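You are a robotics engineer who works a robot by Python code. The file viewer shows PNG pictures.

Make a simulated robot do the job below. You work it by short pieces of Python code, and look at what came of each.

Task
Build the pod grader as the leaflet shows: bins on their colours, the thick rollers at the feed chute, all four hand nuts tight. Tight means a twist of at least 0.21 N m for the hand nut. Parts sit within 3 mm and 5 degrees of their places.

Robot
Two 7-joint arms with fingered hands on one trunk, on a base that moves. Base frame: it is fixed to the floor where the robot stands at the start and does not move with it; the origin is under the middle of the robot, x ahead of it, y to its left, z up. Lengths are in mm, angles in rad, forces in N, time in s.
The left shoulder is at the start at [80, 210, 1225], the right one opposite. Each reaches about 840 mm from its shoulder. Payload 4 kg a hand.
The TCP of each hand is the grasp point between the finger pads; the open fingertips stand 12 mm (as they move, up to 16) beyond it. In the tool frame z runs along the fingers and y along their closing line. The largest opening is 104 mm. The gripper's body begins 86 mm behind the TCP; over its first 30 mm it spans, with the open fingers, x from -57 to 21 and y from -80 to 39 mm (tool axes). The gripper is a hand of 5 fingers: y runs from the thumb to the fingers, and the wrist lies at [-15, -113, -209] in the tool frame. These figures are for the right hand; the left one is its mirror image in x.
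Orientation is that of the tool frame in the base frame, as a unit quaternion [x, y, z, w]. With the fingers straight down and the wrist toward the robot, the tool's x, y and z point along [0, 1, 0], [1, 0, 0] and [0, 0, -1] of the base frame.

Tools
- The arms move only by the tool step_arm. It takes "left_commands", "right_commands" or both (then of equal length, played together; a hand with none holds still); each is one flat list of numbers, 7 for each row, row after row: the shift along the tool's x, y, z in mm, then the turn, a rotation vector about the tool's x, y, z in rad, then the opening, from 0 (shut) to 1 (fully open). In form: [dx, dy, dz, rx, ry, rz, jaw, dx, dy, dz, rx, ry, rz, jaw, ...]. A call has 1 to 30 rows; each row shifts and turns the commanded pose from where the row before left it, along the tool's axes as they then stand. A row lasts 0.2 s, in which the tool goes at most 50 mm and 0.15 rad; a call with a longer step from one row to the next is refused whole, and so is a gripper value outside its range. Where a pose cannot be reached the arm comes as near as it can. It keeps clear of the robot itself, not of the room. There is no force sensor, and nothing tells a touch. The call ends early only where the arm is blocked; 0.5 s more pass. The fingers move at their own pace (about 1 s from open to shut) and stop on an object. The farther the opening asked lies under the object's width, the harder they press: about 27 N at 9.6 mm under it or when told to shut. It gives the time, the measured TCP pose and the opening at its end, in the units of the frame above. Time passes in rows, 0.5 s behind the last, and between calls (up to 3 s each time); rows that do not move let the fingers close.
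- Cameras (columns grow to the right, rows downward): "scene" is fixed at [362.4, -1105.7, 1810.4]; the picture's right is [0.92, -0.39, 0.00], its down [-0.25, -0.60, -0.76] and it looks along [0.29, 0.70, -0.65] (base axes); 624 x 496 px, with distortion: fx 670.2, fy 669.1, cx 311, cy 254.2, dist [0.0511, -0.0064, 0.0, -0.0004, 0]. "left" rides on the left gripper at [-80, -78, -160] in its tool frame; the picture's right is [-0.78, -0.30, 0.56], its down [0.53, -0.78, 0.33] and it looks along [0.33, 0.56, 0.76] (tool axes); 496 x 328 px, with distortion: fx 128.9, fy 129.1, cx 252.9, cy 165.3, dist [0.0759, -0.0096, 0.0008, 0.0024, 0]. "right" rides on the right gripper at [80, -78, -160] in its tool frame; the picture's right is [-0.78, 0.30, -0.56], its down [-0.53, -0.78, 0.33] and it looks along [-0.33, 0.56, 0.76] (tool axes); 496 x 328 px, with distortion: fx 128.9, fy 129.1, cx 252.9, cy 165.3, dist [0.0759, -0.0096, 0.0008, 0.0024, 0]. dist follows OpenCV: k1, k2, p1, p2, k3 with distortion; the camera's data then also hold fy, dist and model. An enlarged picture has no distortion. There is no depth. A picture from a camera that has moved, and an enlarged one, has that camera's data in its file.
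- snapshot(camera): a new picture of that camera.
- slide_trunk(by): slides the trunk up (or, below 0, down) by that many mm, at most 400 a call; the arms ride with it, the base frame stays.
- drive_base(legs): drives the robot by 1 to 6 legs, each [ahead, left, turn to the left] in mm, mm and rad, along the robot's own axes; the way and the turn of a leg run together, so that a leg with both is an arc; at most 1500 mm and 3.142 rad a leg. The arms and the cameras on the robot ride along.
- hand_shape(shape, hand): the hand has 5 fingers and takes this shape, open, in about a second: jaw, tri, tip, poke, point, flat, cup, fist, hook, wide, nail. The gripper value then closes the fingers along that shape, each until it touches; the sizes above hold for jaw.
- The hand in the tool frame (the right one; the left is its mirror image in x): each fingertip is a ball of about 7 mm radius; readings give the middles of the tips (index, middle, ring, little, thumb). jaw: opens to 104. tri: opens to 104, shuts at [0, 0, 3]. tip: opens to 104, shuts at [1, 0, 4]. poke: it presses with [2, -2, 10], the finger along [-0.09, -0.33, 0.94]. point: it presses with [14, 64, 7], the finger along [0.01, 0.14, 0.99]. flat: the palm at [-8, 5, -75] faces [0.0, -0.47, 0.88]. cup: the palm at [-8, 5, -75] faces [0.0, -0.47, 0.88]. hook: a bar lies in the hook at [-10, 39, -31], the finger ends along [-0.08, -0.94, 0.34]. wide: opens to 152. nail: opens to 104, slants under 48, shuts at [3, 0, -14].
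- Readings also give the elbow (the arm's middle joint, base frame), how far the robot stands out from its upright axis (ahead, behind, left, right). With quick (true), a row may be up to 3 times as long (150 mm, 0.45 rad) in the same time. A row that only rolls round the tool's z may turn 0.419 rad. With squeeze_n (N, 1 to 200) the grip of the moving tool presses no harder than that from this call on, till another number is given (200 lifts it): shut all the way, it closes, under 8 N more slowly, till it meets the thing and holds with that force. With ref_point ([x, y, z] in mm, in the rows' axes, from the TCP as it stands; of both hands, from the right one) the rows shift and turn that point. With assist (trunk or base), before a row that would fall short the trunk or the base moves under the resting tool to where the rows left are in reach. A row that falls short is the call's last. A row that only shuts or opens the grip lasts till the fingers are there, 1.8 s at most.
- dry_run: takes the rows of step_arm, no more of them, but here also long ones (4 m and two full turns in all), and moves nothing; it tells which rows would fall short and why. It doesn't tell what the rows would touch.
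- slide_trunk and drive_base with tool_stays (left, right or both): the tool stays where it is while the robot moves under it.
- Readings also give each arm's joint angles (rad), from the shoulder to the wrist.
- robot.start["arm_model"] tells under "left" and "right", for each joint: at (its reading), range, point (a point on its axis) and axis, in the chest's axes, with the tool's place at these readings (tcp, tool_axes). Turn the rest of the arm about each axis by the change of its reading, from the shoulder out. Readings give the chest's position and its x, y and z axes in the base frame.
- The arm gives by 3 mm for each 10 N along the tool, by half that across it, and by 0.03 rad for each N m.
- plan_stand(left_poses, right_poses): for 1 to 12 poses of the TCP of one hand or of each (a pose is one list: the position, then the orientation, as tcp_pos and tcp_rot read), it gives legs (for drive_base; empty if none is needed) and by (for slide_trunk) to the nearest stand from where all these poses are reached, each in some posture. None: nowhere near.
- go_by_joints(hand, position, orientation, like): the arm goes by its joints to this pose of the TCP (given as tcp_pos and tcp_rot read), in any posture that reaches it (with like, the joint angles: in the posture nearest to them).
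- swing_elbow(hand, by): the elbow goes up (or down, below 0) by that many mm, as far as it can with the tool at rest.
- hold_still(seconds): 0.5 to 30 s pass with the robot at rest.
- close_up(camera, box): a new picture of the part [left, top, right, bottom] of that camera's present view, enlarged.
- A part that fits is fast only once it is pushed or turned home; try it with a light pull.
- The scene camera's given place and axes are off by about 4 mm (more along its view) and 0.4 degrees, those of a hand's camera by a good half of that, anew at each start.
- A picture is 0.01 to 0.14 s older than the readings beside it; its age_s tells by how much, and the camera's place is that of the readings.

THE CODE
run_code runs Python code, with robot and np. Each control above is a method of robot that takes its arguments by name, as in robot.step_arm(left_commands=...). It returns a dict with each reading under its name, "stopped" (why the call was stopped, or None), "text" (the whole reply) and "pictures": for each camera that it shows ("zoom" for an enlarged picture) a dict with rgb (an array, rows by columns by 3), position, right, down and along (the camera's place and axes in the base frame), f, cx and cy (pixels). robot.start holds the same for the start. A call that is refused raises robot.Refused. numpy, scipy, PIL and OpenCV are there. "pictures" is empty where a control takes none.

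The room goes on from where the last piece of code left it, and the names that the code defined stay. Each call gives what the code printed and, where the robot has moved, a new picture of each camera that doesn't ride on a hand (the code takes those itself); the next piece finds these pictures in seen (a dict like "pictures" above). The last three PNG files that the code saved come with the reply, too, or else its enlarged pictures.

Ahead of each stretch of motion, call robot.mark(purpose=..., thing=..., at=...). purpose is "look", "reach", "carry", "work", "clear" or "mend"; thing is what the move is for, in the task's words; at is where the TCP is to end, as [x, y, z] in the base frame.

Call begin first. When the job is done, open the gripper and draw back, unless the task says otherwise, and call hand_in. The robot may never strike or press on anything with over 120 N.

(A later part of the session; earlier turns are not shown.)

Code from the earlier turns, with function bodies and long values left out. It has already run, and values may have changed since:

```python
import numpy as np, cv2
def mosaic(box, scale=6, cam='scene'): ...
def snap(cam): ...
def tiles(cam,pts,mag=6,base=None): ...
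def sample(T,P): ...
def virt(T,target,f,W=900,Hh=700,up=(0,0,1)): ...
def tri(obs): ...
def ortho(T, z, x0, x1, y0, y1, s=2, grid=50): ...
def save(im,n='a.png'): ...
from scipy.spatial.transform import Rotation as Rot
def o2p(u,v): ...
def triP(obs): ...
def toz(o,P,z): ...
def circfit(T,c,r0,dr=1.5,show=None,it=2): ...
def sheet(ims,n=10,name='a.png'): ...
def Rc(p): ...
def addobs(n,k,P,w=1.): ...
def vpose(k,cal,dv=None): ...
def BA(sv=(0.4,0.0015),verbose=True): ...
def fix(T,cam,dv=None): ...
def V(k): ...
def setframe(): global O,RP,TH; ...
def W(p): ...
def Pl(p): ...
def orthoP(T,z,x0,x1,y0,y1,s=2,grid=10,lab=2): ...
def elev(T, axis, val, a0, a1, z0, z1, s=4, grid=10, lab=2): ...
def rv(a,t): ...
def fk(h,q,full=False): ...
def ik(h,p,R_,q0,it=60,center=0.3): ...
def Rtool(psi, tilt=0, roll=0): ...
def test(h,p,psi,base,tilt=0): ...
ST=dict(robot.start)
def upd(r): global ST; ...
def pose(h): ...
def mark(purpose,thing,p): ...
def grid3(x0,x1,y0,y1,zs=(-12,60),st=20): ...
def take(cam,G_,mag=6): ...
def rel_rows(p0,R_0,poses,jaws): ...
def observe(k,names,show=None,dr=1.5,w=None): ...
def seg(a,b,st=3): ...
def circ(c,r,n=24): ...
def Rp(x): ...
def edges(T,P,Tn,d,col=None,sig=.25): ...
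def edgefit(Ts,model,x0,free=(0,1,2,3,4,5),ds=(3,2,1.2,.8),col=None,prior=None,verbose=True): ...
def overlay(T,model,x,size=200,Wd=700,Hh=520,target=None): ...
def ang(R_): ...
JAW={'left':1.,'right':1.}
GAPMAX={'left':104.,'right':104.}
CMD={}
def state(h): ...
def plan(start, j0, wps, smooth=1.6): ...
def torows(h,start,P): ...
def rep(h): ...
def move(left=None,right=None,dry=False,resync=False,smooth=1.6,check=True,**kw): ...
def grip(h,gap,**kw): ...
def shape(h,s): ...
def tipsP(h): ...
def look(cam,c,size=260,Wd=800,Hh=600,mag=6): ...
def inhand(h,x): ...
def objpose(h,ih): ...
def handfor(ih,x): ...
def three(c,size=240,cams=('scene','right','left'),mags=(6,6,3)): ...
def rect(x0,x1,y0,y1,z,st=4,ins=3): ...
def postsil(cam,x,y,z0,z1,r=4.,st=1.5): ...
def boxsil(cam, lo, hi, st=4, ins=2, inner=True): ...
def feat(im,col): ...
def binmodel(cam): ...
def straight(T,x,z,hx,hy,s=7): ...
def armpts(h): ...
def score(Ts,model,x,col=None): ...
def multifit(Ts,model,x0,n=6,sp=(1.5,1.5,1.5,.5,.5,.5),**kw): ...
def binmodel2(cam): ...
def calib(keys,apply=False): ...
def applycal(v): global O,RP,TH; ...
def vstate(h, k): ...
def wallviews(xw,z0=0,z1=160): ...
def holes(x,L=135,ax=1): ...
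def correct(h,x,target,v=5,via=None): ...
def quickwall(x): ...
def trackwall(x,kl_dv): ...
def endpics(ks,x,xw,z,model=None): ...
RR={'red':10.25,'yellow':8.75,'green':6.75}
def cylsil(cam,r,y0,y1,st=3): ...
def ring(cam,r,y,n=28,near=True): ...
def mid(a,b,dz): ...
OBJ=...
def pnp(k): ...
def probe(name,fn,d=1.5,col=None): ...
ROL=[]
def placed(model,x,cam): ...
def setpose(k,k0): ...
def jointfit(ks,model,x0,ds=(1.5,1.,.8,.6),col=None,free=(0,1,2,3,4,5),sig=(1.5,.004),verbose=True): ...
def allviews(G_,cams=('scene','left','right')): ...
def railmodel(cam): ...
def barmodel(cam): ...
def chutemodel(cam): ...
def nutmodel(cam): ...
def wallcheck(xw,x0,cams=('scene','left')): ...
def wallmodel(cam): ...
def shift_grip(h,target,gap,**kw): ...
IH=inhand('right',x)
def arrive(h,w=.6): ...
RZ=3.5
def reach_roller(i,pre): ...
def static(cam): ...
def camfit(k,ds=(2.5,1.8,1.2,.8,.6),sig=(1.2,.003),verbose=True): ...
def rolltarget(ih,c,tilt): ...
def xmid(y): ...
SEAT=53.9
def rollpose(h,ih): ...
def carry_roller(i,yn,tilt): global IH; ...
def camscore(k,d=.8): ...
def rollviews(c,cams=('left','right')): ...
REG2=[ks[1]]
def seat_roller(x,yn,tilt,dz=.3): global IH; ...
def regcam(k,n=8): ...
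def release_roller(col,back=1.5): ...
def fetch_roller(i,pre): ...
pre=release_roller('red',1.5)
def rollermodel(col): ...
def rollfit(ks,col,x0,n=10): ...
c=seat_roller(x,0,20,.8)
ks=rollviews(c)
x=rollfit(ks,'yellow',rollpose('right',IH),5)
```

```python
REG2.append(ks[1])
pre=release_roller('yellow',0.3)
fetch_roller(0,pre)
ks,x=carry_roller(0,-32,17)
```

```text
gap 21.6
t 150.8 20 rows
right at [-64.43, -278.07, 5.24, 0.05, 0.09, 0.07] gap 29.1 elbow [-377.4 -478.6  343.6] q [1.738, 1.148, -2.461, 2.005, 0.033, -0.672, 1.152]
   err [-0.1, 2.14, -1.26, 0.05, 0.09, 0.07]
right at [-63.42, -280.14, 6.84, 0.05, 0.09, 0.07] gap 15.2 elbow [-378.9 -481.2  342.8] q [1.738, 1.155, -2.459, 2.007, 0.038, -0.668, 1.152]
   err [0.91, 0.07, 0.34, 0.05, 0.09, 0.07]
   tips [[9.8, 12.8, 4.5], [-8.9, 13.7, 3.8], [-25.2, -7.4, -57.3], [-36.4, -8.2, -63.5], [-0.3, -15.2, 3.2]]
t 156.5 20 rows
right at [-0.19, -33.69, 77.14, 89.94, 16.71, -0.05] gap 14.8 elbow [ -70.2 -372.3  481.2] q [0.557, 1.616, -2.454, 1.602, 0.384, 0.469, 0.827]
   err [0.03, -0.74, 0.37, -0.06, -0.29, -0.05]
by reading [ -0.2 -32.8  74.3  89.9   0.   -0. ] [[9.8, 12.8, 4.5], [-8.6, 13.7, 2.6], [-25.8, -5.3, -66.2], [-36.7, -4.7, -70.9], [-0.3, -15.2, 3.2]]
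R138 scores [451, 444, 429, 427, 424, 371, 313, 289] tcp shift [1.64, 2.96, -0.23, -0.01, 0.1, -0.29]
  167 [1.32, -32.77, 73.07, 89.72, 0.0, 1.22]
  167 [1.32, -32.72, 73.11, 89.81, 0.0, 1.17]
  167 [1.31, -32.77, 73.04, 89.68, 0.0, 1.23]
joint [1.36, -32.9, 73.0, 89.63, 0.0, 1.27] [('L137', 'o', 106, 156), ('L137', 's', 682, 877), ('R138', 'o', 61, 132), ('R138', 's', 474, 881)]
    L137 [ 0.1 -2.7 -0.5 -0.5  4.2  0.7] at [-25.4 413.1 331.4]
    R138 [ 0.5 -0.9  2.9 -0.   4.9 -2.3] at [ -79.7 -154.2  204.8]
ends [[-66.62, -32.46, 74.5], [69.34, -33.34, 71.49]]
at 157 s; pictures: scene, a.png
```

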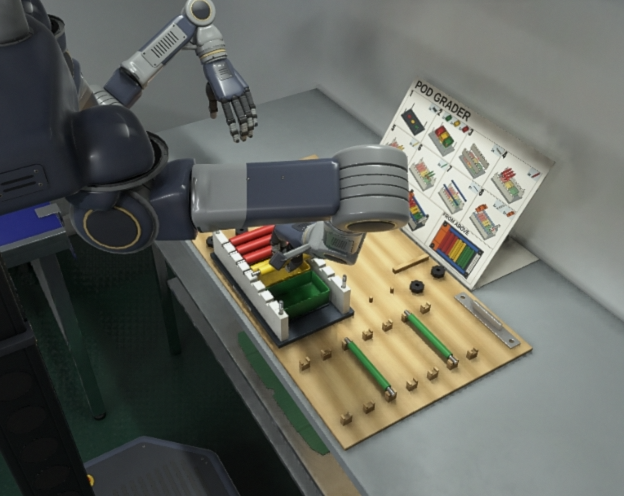

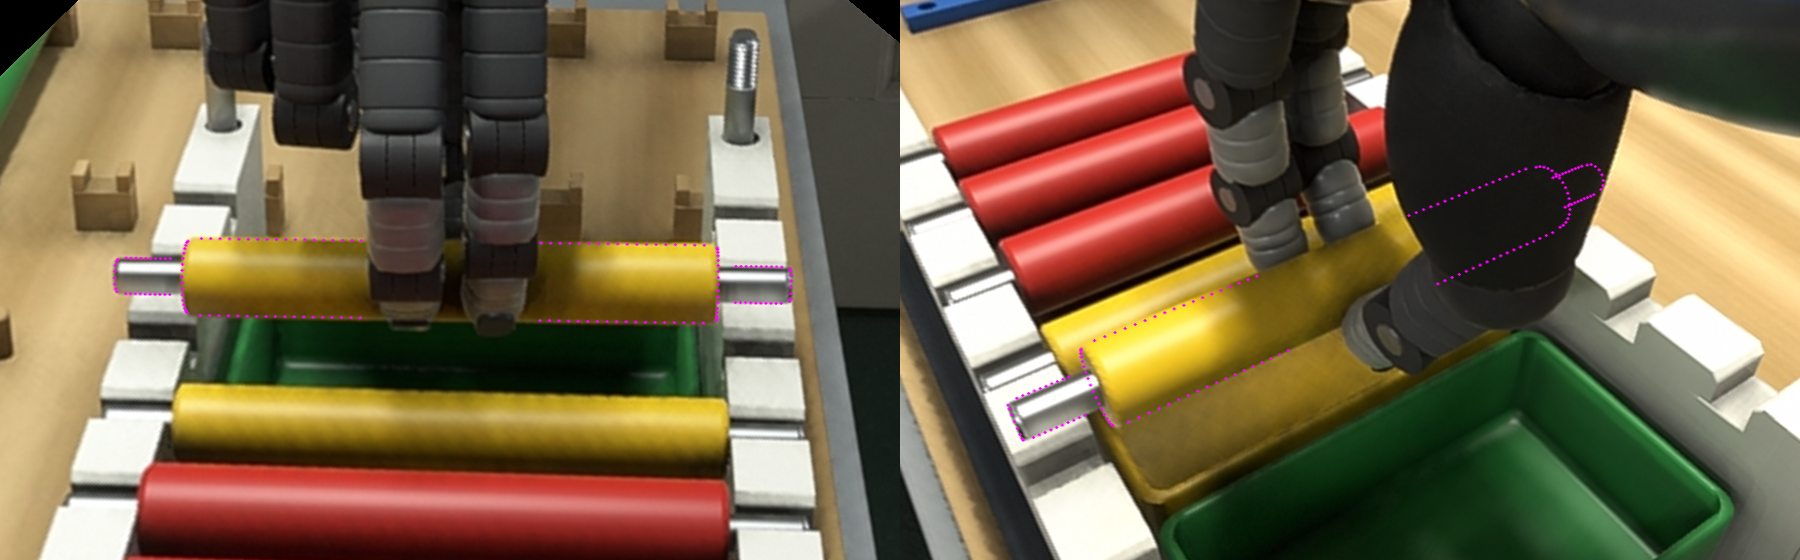

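```python
REG2.append(ks[1])
c=seat_roller(x,-32,17,.8)
ks=rollviews(c); x=rollfit(ks,'yellow',rollpose('right',IH),5)
```

```text
t 158.2 6 rows
right at [-1.13, -32.54, 58.74, 90.74, 17.44, -1.39] gap 14.8 elbow [ -71.1 -379.7  455.9] q [0.571, 1.546, -2.452, 1.571, 0.363, 0.459, 0.775]
   err [0.71, 0.35, -0.06, 0.05, 0.45, -0.01]
R140 scores [476, 475, 475, 209] tcp shift [1.86, 3.28, 1.0, -0.04, 0.17, -0.35]
  132 [-0.14, -32.27, 55.15, 89.69, 0.0, 0.6]
  131 [-0.17, -32.22, 55.21, 89.75, 0.0, 0.55]
  123 [-0.76, -31.56, 54.42, 88.57, 0.0, -0.69]
joint [-0.59, -32.43, 55.25, 89.65, 0.0, 0.51] [('L139', 'o', 75, 135), ('L139', 's', 640, 850), ('R140', 'o', 48, 112), ('R140', 's', 503, 877)]
    L139 [ 0.1 -2.5 -0.3 -0.1  4.6 -0. ] at [-25.3 413.1 331.3]
    R140 [ 1.1 -1.6  2.5  0.2  6.6 -1.8] at [ -83.7 -155.1  184.4]
ends [[-68.59, -32.02, 55.85], [67.41, -32.84, 54.64]]
at 158 s; pictures: scene, a.png
```

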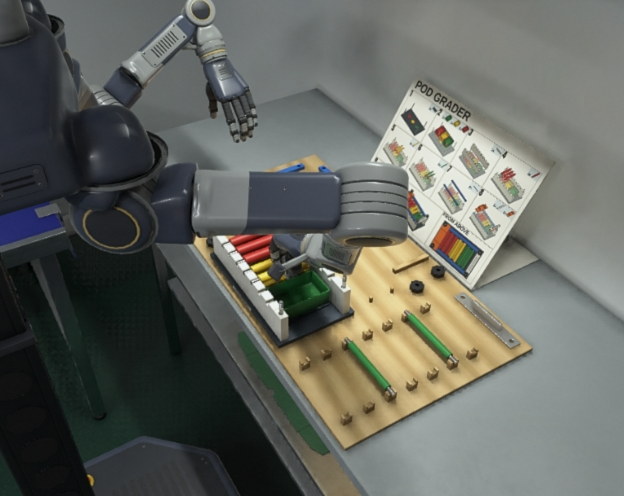

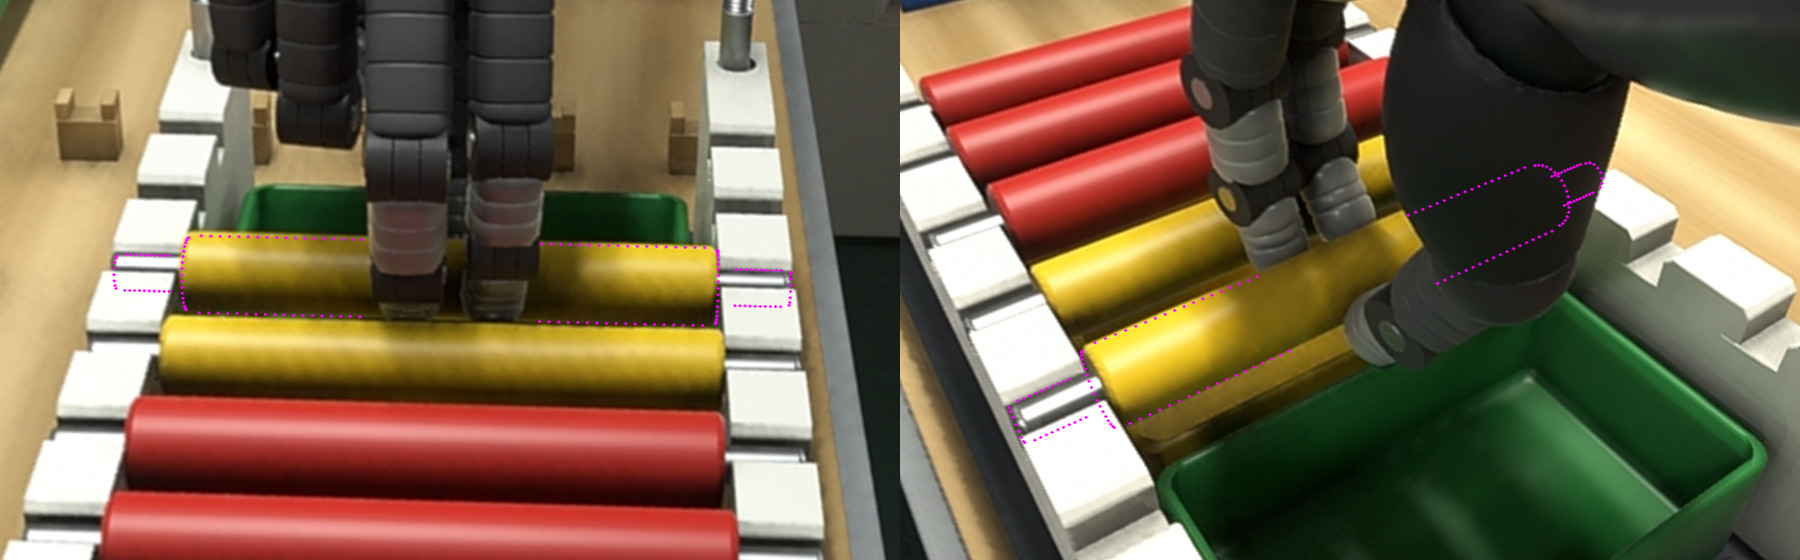

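```python
REG2.append(ks[1])
pre=release_roller('yellow',0.8)
fetch_roller(2,pre)
ks,x=carry_roller(2,-64,13)
```

```text
gap 22.7
right hand would fall short: row 16, 17, 18, 19 (row 16: joint 1, 5 at its end (1 is at the shoulder); short by 8.0 mm and 0.017 rad; another posture of the arm reaches the last pose; with assist the robot looks for a place from which the rows are in reach)
right fingertips at the last pose, as now bent (base frame): [[774.0, -419.0, 875.0], [778.0, -437.0, 876.0], [756.0, -456.0, 942.0], [757.0, -467.0, 948.0], [740.0, -433.0, 876.0]]
Traceback (most recent call last):
  File "code79", line 4, in <module>
    fetch_roller(2,pre)
    ~~~~~~~~~~~~^^^^^^^
  File "code70", line 25, in fetch_roller
    gp=reach_roller(i,pre+[(y[0]*.9,-262,118,4,0,0,2*RR[col]+13)])
  File "code65", line 10, in reach_roller
    move(right=pre+[(gp[0],gp[1],70,0,0,0,gap,45),(gp[0],gp[1],35,0,0,0,gap,28),(*gp,0,0,0,gap,14)])
    ~~~~^^^^^^^^^^^^^^^^^^^^^^^^^^^^^^^^^^^^^^^^^^^^^^^^^^^^^^^^^^^^^^^^^^^^^^^^^^^^^^^^^^^^^^^^^^^^
  File "code16", line 40, in move
    if 'every row is in reach' not in d['text']: print(d['text']); raise RuntimeError('not in reach')
                                                                   ^^^^^^^^^^^^^^^^^^^^^^^^^^^^^^^^^^
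RuntimeError: not in reach
at 159 s; pictures: scene
```

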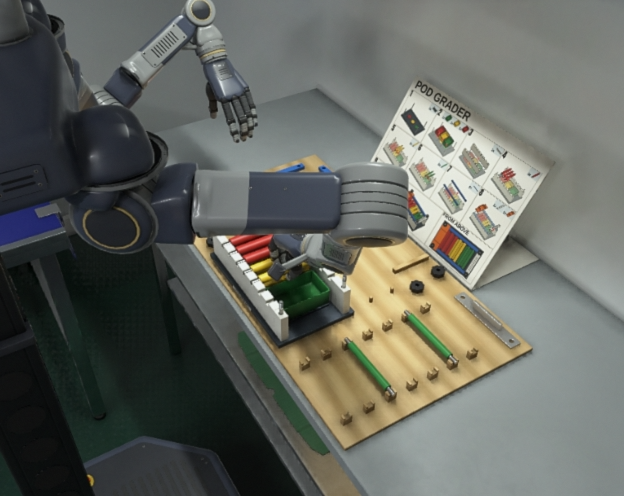

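```python
def tryp(h,w,verbose=True):
    S=CMD[h].copy(); w=[tuple(a[:6])+(None if a[6] is None else a[6]/GAPMAX[h],)+tuple(a[7:]) for a in w]
    P=plan(S,JAW[h],w); idx=np.unique(np.linspace(0,len(P)-1,min(len(P),30)).round().astype(int))
    d=robot.dry_run(**{h+'_commands':torows(h,S,P[idx])}); t=d['text'].split('\n')[0]
    if verbose: print(len(P),t[:200])
    return 'every row is in reach' in t
def rpath(i,pre,via):
    col,y=ROL[i]; gp=[y[0],y[1],RZ+3]; gap=2*RR[col]+13
    return pre+via+[(gp[0],gp[1],70,0,0,0,gap,45),(gp[0],gp[1],35,0,0,0,gap,28),(*gp,0,0,0,gap,14)]
print(pre)
for i in(2,5):
    xx=ROL[i][1][0]
    for via in([(xx*.9,-262,118,4,0,0,26)],[(xx*.5,-170,125,45,-6,0,26),(xx*.9,-262,118,4,0,0,26)],[(xx*.4,-140,125,30,0,0,26),(xx*.9,-262,118,0,0,0,26)]):
        tryp('right',rpath(i,pre,via))
```

```text
[(np.float64(-2.7583225666892845), np.float64(-46.81797751898293), np.float64(101.58819150360083), np.float64(90.69192892075827), np.float64(16.992045826531424), np.float64(-1.3773822345303561), None, 22), (np.float64(-2.7583225666892845), np.float64(-71.81797751898293), 122, np.float64(82.69192892075827), np.float64(11.894432078571995), 0, None, 40)]
20 right hand would fall short: row 16, 17, 18, 19 (row 16: joint 1, 5 at its end (1 is at the shoulder); short by 8.0 mm and 0.017 rad; another posture of the arm reaches the last pose; with assist the 
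21 right hand would fall short: row 17, 18, 19, 20 (row 17: joint 1, 5 at its end (1 is at the shoulder); short by 11.0 mm and 0.017 rad; another posture of the arm reaches the last pose; with assist the
21 right hand would fall short: row 17, 18, 19, 20 (row 17: joint 1, 5 at its end (1 is at the shoulder); short by 12.0 mm and 0.0 rad; another posture of the arm reaches the last pose; with assist the r
20 every row is in reach
21 every row is in reach
21 right hand would fall short: row 15 (row 15: joint 5, 7 at its end (1 is at the shoulder); short by 11.0 mm and 0.052 rad; another posture of the arm reaches the last pose; with assist the robot looks
at 159 s; pictures: scene
```

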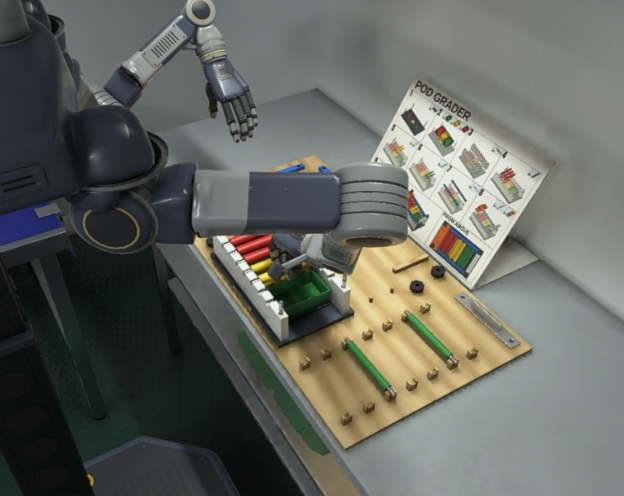

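```python
fetch_roller(5,pre)
```

```text
t 167.7 20 rows
right at [165.43, -280.47, 5.54, 0.46, 0.02, 0.32] gap 27.2 elbow [-245.2 -270.3  168.6] q [0.613, 0.391, -0.517, 1.325, -2.864, 1.026, 3.005]
   err [-0.75, -0.47, -0.96, 0.46, 0.02, 0.32]
right at [165.51, -280.59, 5.44, 0.46, -0.05, 0.41] gap 11.7 elbow [-245.2 -270.3  168.6] q [0.613, 0.391, -0.517, 1.325, -2.864, 1.026, 3.005]
   err [-0.14, -0.25, -0.39, 0.14, -0.07, 0.18]
   tips [[8.7, 12.2, 4.2], [-10.0, 11.2, 4.0], [-24.1, -7.0, -59.0], [-36.0, -7.9, -65.0], [0.5, -12.0, 2.7]]
at 169 s; pictures: scene
```

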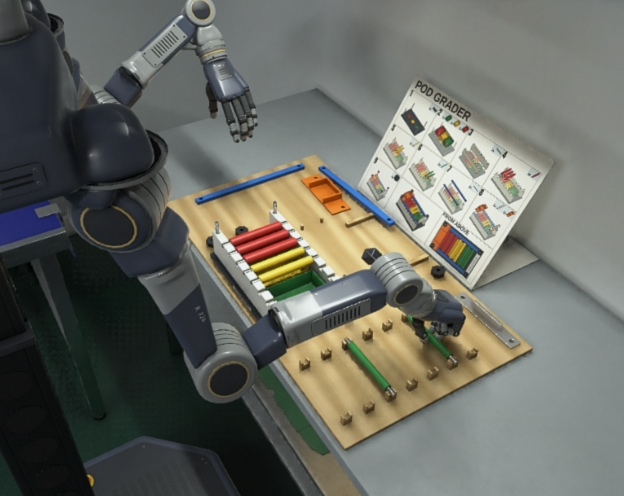

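```python
def carry_roller(i,yn,tilt):
    global IH
    col,y=ROL[i]
    s=CMD['right'].copy(); IH=(Rtool(*s[3:]).T@(np.r_[y[:2],RZ]-s[:3]),Rtool(*s[3:]).T)
    c=xmid(yn)[0]; c[2]=59.3+RR[col]+6; g=rolltarget(IH,c,tilt)
    mark('carry',col+' roller',g[:3]-[0,0,c[2]-SEAT])
    move(right=[(s[0],s[1],25,*s[3:],None,12),(s[0],s[1]+5,120,s[3]+5,*s[4:],None,40),(g[0],g[1]-5,120,*g[3:],None,45),(*g,None,20)])
    OBJ.pop('r%d'%i,None)
    x=rollpose('right',IH); print('by reading',x,ST['right_fingertips'])
    ks=rollviews(c); return ks,rollfit(ks,col,x)
ks,x=carry_roller(5,-64,10)
```

```text
t 173.4 19 rows
right at [1.78, -62.47, 73.24, 90.18, 9.81, 0.42] gap 10.3 elbow [-264.2 -259.7  157. ] q [0.569, 0.305, -0.682, 1.611, -2.131, 1.662, 1.873]
   err [1.75, 2.52, -0.86, -0.15, -0.19, 0.25]
by reading [  1.4 -61.6  71.   89.9   0.    0.2] [[8.7, 12.2, 4.2], [-8.4, 12.7, 4.3], [-25.1, -5.0, -65.0], [-37.0, -5.6, -70.2], [0.3, -13.0, 2.7]]
R142 scores [534, 533, 533, 351] tcp shift [1.09, 3.6, 0.39, -0.07, 0.11, -0.3]
  193 [1.18, -62.98, 71.19, 89.79, 0.0, -0.65]
  173 [1.09, -62.52, 71.44, 90.66, 0.0, -1.12]
  131 [1.28, -61.66, 69.21, 90.12, 0.0, 0.01]
joint [1.2, -63.19, 71.08, 89.64, 0.0, -0.56] [('L141', 'o', 141, 163), ('L141', 's', 617, 823), ('R142', 'o', 62, 132), ('R142', 's', 566, 993)]
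    L141 [ 0.3 -2.6 -0.4 -0.3  4.2  0.5] at [-25.5 413.3 331.2]
    R142 [ 0.6 -2.3  2.6 -0.8  5.8 -1.5] at [ -76.4 -168.2  216. ]
ends [[-66.79, -62.76, 70.42], [69.2, -63.62, 71.74]]
at 173 s; pictures: scene, a.png
```

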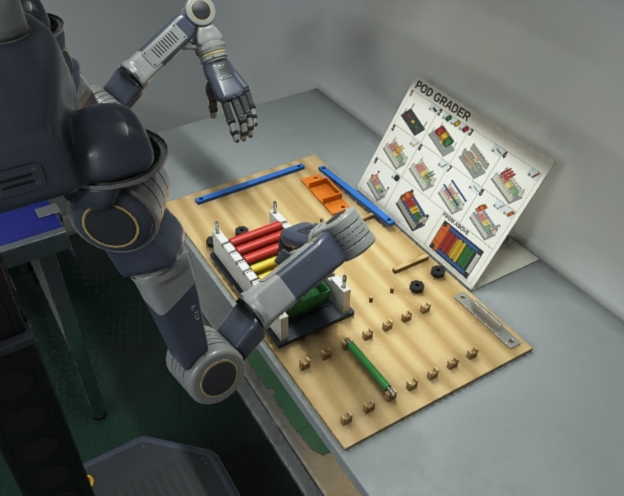

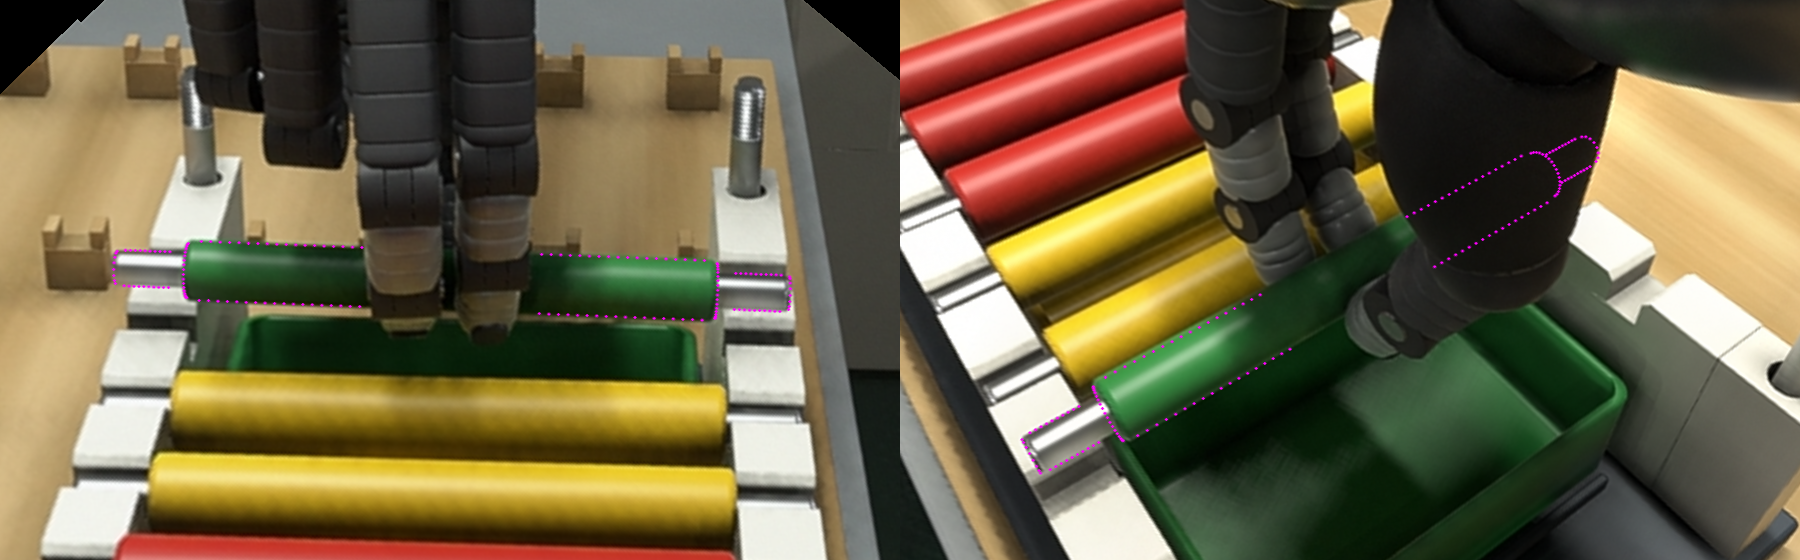

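```python
REG2.append(ks[1])
c=seat_roller(x,-64,10,.6)
ks=rollviews(c); x=rollfit(ks,'green',rollpose('right',IH),5)
s=CMD['right'].copy(); R_=Rtool(*s[3:]); up=s[:3]-45*R_[:,2]
pre=[(*up,*s[3:],None,22),(up[0],up[1]-25,122,s[3]-8,s[4]*.7,0,None,40)]
tryp('right',rpath(2,pre,[(25,-262,118,4,0,0,26)]))
```

```text
t 175.0 6 rows
right at [0.81, -64.25, 59.34, 90.19, 10.04, 0.41] gap 10.2 elbow [-268.6 -254.   158.8] q [0.579, 0.283, -0.684, 1.581, -2.145, 1.641, 1.826]
   err [0.51, -0.89, 2.68, -0.26, 0.04, -0.58]
R144 scores [576, 575, 574, 468] tcp shift [1.76, 3.35, -0.69, -0.05, 0.09, -0.24]
  136 [0.13, -64.91, 56.06, 88.99, 0.0, 0.02]
  136 [0.14, -64.81, 56.12, 89.09, 0.0, -0.04]
  130 [0.11, -64.44, 56.34, 89.62, 0.0, -0.33]
joint [0.14, -65.14, 55.96, 88.78, 0.0, 0.15] [('L143', 'o', 87, 130), ('L143', 's', 617, 797), ('R144', 'o', 45, 133), ('R144', 's', 618, 1006)]
    L143 [ 0.6 -2.9 -1.6 -0.6  3.9 -2. ] at [-25.9 413.  331.6]
    R144 [ 0.7 -1.1  3.3 -0.3  4.4 -1.3] at [ -77.4 -170.   200.8]
ends [[-67.85, -63.7, 56.14], [68.12, -66.58, 55.79]]
20 right hand would fall short: row 16, 17, 18, 20 (row 16: joint 1, 5 at its end (1 is at the shoulder); short by 11.0 mm and 0.017 rad; another posture of the arm reaches the last pose; with assist the
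at 175 s; pictures: scene, a.png
```

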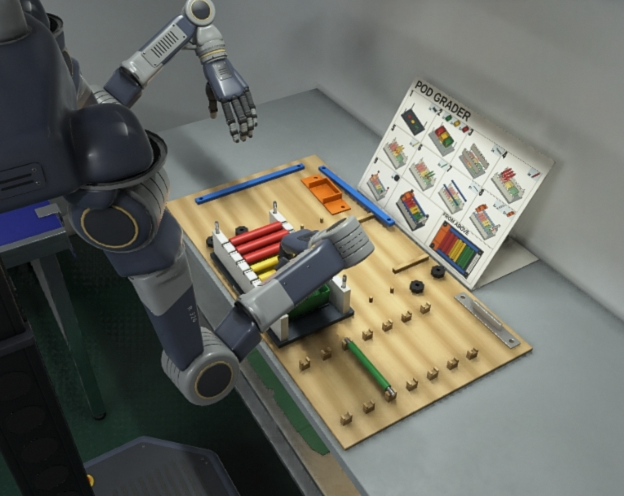

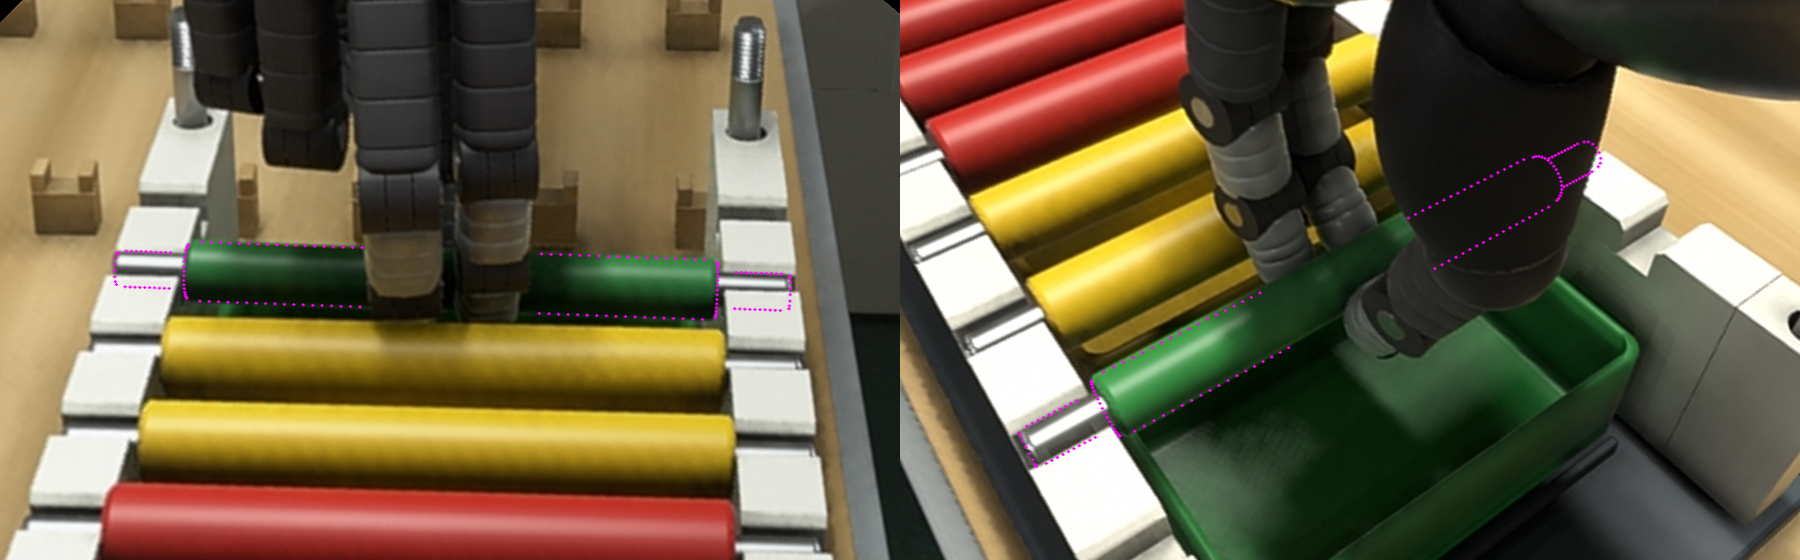

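```python
REG2.append(ks[1])
pre=release_roller('green',0.)
s=CMD['right']
mark('reach','green roller',[27.8,-280,6.5])
move(right=[pre[0],(10,-130,185,65,0,0,26,45)])
def tochest(p,R_):
    C=np.array(ST['chest axes']).T; U,_,Vv=np.linalg.svd(C); C=U@Vv; return C.T@(W(p)-np.array(ST['chest position'])),C.T@RP@R_
def fromchest(p):
    C=np.array(ST['chest axes']).T; return Pl(np.array(p)@C.T+np.array(ST['chest position']))
q0=np.array(ST['right_joint angles'])
for like in([.7,.7,-1.2,1.9,.3,-1.5,.8],[1.2,1.1,-2,1.9,.4,-1.1,1.]):
    q1,e,mg,ps=ik('right',*tochest([27.8,-280,165],Rtool(0)),like,center=0.05); print(q1.round(2).tolist(),e,mg,fromchest(ps[3]))
    for t in np.linspace(0,1,7):
        p,R_,ps,_=fk('right',q0+(q1-q0)*t,True); print('  ',fromchest(p),fromchest(ps[5]))
```

```text
gap 17.4
t 178.5 8 rows
right at [8.38, -130.84, 183.64, 64.91, 0.02, -0.11] gap 24.3 elbow [-231.7 -283.   173.1] q [0.611, 0.457, -0.588, 1.969, -2.257, 1.869, 2.464]
   err [-1.62, -0.84, -1.36, -0.09, 0.02, -0.11]
[1.45, 0.57, -1.31, 2.1, 0.53, -1.52, 0.19] 2.1026482895495e-13 0.4190010574063827 [-319.2 -362.   197.1]
   [   7.1 -129.3  186.5] [ -28.6 -238.1  395.8]
   [ 59.3 -51.6 301.8] [ -36.  -248.7  396.5]
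   [ 86.  -65.8 447.1] [ -44.1 -258.9  395.3]
   [ 124.8 -172.2  518.5] [ -53.1 -268.7  392.4]
   [ 165.8 -284.9  454.7] [ -63.  -278.1  387.7]
   [ 147.1 -319.9  298.1] [ -73.8 -286.9  381.6]
   [  27.8 -280.   165. ] [ -85.7 -295.   374.2]
[1.46, 1.36, -1.8, 2.1, 0.81, -1.0, 0.84] 2.5809592812803084e-13 0.4055588815862612 [-306.2 -498.3  395. ]
   [   7.1 -129.3  186.5] [ -28.6 -238.1  395.8]
   [ 34.3 -40.2 298.2] [ -30.4 -234.4  420.6]
   [ 20.1  -1.3 417. ] [ -35.1 -232.9  432.4]
   [ 43.2 -21.8 493.2] [ -41.4 -236.   431.2]
   [115.8 -82.8 468.9] [ -50.2 -246.6  418.7]
   [ 145.4 -175.8  327.9] [ -63.7 -266.5  398.3]
   [  27.8 -280.   165. ] [ -85.7 -295.   374.2]
at 178 s; pictures: scene
```

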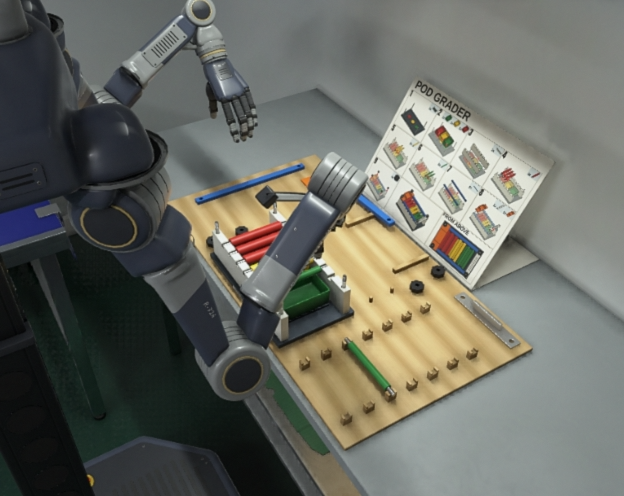

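```python
def goj(h,st,like=None):
    kw=dict(hand=h,position=[float(a) for a in W(st[:3])],orientation=[float(a) for a in Rot.from_matrix(RP@Rtool(*st[3:6])).as_quat()])
    if like is not None: kw['like']=[float(a) for a in like]
    r=upd(robot.go_by_joints(**kw)); CMD[h]=np.array(st,float); print('t',ST['time']); rep(h); return r
try:
    r=goj('right',[27.8,-280.2,150,0,0,0],[1.35,.8,-1.6,2.05,.5,-1.25,.55]); print(r['text'][:300])
except robot.Refused as e: print('refused',e)
```

```text
t 184.9
right at [27.6, -280.38, 149.44, 0.05, 0.24, -0.1] gap 24.5 elbow [-336.6 -427.9  250.4] q [1.553, 0.826, -1.583, 2.098, 0.628, -1.314, 0.422]
   err [-0.2, -0.18, -0.56, 0.05, 0.24, -0.1]
time: 184.9
left_tcp_pos: [700.3, 185.8, 1043.6]
left_tcp_rot: [0.996, 0.092, 0.005, 0.001]
left_finger_gap: 105.2
left_shape: wide
left_fingertips: [[-6.0, 58.9, 3.4], [10.5, 59.4, 3.0], [27.5, 59.7, -0.4], [43.3, 56.6, -18.7], [0.4, -59.9, 1.7]]
left_joint angles: [0.909, 0.869, -0.625, 1.265, 1.2
at 185 s; pictures: scene
```

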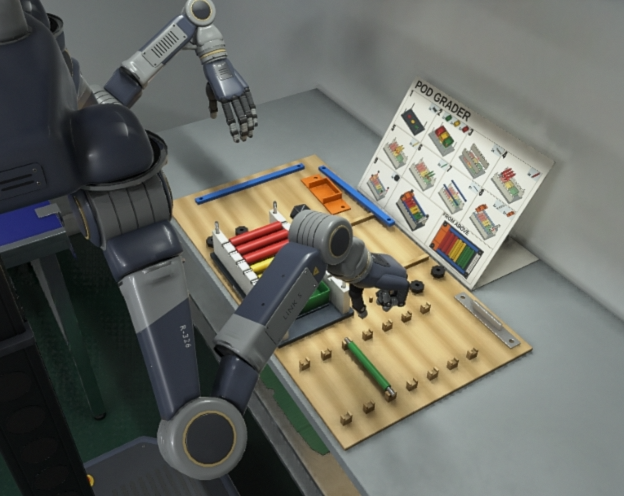

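```python
gp=reach_roller(2,[])
arrive('right',.7)
if np.abs(CMD['right'][:3]-gp).max()>1.2: shift_grip('right',np.r_[gp,0,0,0],0,squeeze_n=10)
else: grip('right',0,squeeze_n=10)
ks,x=carry_roller(2,-96,6)
```

```text
t 187.3 7 rows
right at [28.3, -279.07, 6.14, -0.02, -0.0, 0.0] gap 24.5 elbow [-366.  -411.   238.1] q [1.7, 0.747, -2.019, 1.796, 0.379, -0.85, 0.482]
   err [0.48, 1.1, -0.36, -0.02, -0.0, 0.0]
right at [28.27, -279.97, 7.34, -0.02, -0.0, 0.0] gap 6.7 elbow [-366.  -411.   238.1] q [1.698, 0.747, -2.019, 1.798, 0.379, -0.853, 0.483]
   err [0.11, -0.57, 1.09, -0.01, -0.0, 0.0]
   tips [[8.7, 10.9, 4.9], [-8.6, 10.2, 4.6], [-24.4, -7.0, -57.6], [-36.5, -8.5, -64.1], [-0.3, -13.1, 3.5]]
t 192.7 19 rows
right at [-1.65, -97.04, 73.74, 89.97, 5.87, 0.04] gap 7.5 elbow [-207.8 -439.4  294.9] q [1.042, 1.018, -1.765, 1.651, 1.655, -1.016, -1.1]
   err [-0.49, -1.01, -0.93, -0.01, -0.13, 0.03]
by reading [ -0.9 -97.1  71.   90.    0.    0. ] [[10.0, 11.0, 3.7], [-9.6, 12.1, 4.2], [-24.9, -4.5, -65.9], [-37.4, -4.7, -69.9], [-0.3, -13.1, 3.5]]
R146 scores [601, 599, 595, 388] tcp shift [0.08, 3.19, 0.11, -0.05, 0.11, -0.1]
  203 [0.22, -96.05, 71.01, 92.96, 0.0, 1.14]
  192 [0.29, -96.66, 70.7, 92.32, 0.0, 1.47]
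  182 [0.42, -97.29, 70.38, 91.73, 0.0, 1.77]
joint [0.2, -96.01, 71.03, 92.95, 0.0, 1.14] [('L145', 'o', 140, 161), ('L145', 's', 616, 774), ('R146', 'o', 80, 139), ('R146', 's', 652, 1084)]
    L145 [ 0.7 -2.7 -1.4 -0.3  3.7 -1.8] at [-25.4 412.9 331.4]
    R146 [ 0.5 -2.3  1.9  0.4  2.3  0.5] at [ -81.  -191.   223.4]
ends [[-67.69, -99.52, 72.38], [68.1, -92.51, 69.68]]
at 193 s; pictures: scene, a.png
```

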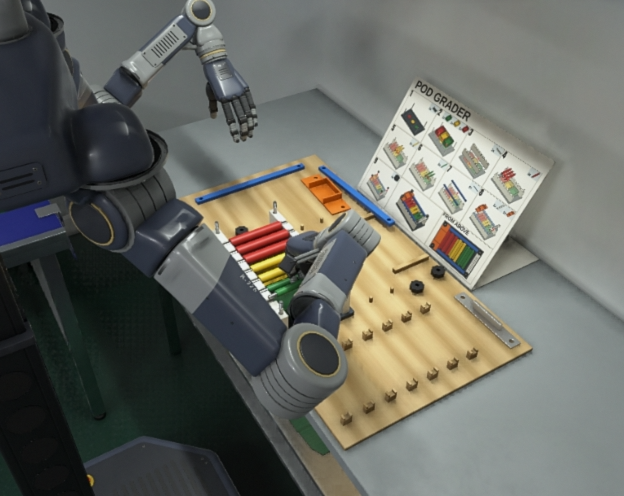

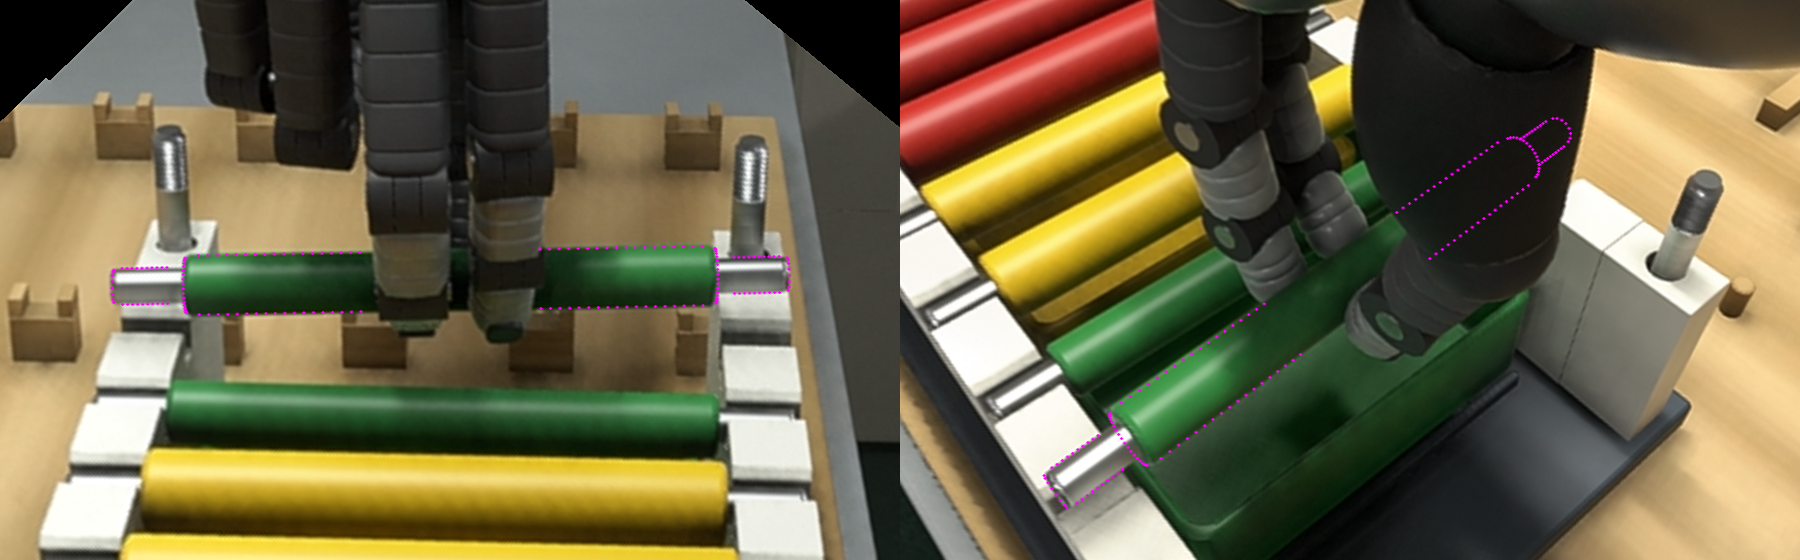

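```python
REG2.append(ks[1])
c=seat_roller(x,-96,6,.4)
ks=rollviews(c); x=rollfit(ks,'green',rollpose('right',IH),6)
```

```text
t 194.2 6 rows
right at [-1.32, -96.89, 59.54, 87.28, 6.26, -1.22] gap 8.1 elbow [-216.9 -439.8  290.1] q [1.079, 0.986, -1.815, 1.658, 1.607, -0.944, -1.089]
   err [1.01, 0.12, 2.57, 0.15, 0.23, -0.12]
R148 scores [643, 640, 639, 567] tcp shift [0.88, 2.39, 0.36, 0.01, 0.11, -0.18]
  165 [-0.38, -96.64, 55.21, 88.43, 0.0, -0.34]
  165 [-0.36, -96.62, 55.22, 88.43, 0.0, -0.34]
  162 [-0.34, -96.47, 55.3, 88.61, 0.0, -0.43]
joint [-0.38, -96.63, 55.2, 88.43, 0.0, -0.33] [('L147', 'o', 111, 135), ('L147', 's', 639, 768), ('R148', 'o', 55, 126), ('R148', 's', 694, 1234)]
    L147 [ 0.6 -2.4 -1.1  0.1  4.1 -2.3] at [-25.3 412.8 331.3]
    R148 [ 0.7 -1.4  1.5  0.6  3.5 -1.1] at [ -89.2 -187.3  204.9]
ends [[-68.35, -94.77, 54.81], [67.59, -98.49, 55.59]]
at 194 s; pictures: scene, a.png
```

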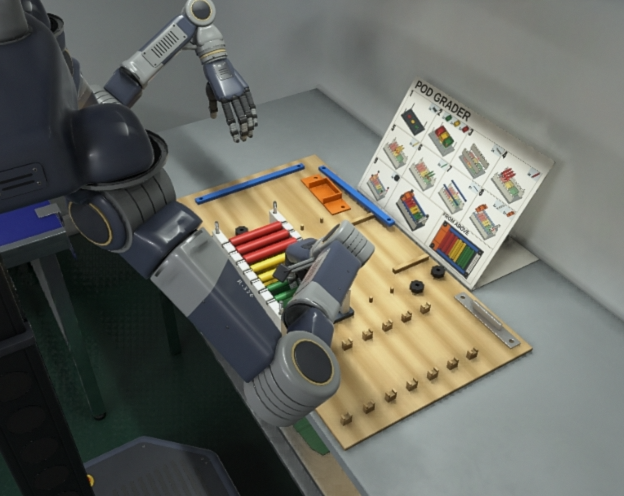

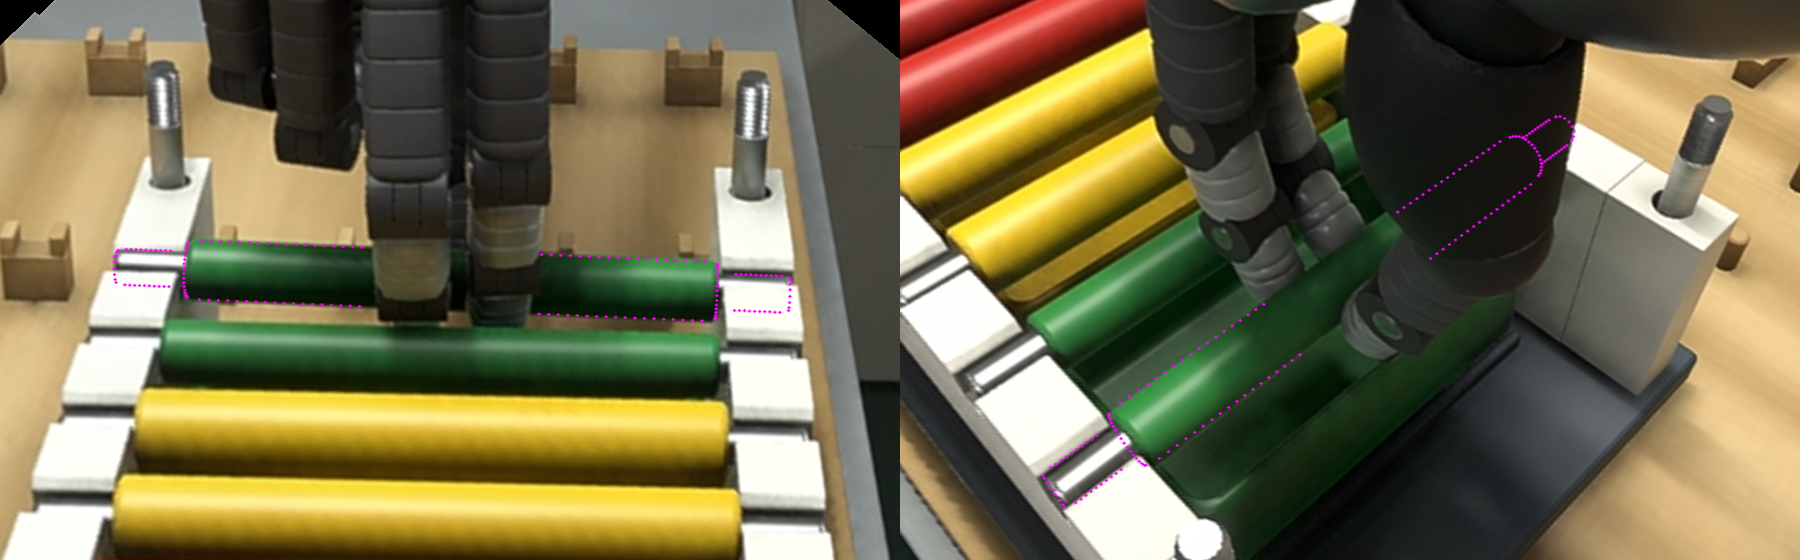

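```python
REG2.append(ks[1])
pre=release_roller('green',0.)
shape('left','tri')
CMD['left']=state('left')*.5+CMD['left']*.5
xa=OBJ['railA'][1]; print(xa)
mark('reach','blue rail',[xa[0],xa[1],-4])
rr=[pre[0],(20,-150,125,87,4,0,24,40),(150,-330,110,85,0,0,24),(150,-335,75,85,0,0,24,30)]
l=[(xa[0],xa[1],90,xa[3],0,0,30,35),(xa[0],xa[1],22,xa[3],0,0,28,25)]
r=move(left=l,right=rr)
ka=take('scene',np.vstack([grid3(-85,85,-155,155,(0,60,88)),grid3(60,180,310,390,(-13,60))]))
kr=take('right',grid3(-90,90,-155,155,(0,60,88)));regcam(kr);KR=kr
kl=take('left',np.vstack([grid3(-90,320,-100,370,(-12,60))]),3);regcam(kl)
print(tipsP('left'))
sheet([virt(V(ka),W([0,0,55]),3300,900,700)['rgb'],virt(V(kr),W([0,-20,55]),1500,900,700)['rgb'],virt(V(ka),W([117,349,15]),12000,900,600)['rgb'],virt(V(kl),W([117,349,5]),1000,900,600)['rgb']],2)
```

```text
gap 17.6
94.5 [[-7.3, 58.5, 3.0], [9.4, 58.8, 3.4], [25.3, -7.8, -50.2], [36.8, -9.5, -57.3], [-0.1, -59.4, 0.9]]
[117.5 349.2 -13.5 -89.4   0.   -0. ]
t 200.3 12 rows
left at [118.55, 350.8, 21.54, -89.12, 0.24, 0.1] gap 28.4 elbow [-161.   380.2  259.6] q [0.744, 0.937, -0.791, 0.618, 1.236, -1.621, -1.906]
   err [1.01, 1.6, -0.46, 0.3, 0.24, 0.1]
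right at [149.73, -335.48, 75.34, 85.02, -0.11, 0.12] gap 22.1 elbow [-142.1 -423.   344.2] q [0.819, 1.211, -1.457, 0.651, 1.911, -1.435, -1.754]
   err [-0.27, -0.48, 0.34, 0.02, -0.11, 0.12]
R150 scores [575, 575, 575, 212] tcp shift [1.82, 3.46, 0.72, -0.14, 0.1, -0.06]
L151 scores [590, 589, 589, 536, 536, 446, 433, 411] tcp shift [-1.59, -0.81, 1.36, -0.03, -0.08, -0.08]
[[110.3 329.3  17.6]
 [127.6 330.8  18. ]
 [143.7 357.9  76. ]
 [154.6 359.6  82.6]
 [117.9 373.1  19. ]]
at 200 s; pictures: scene, a.png
```

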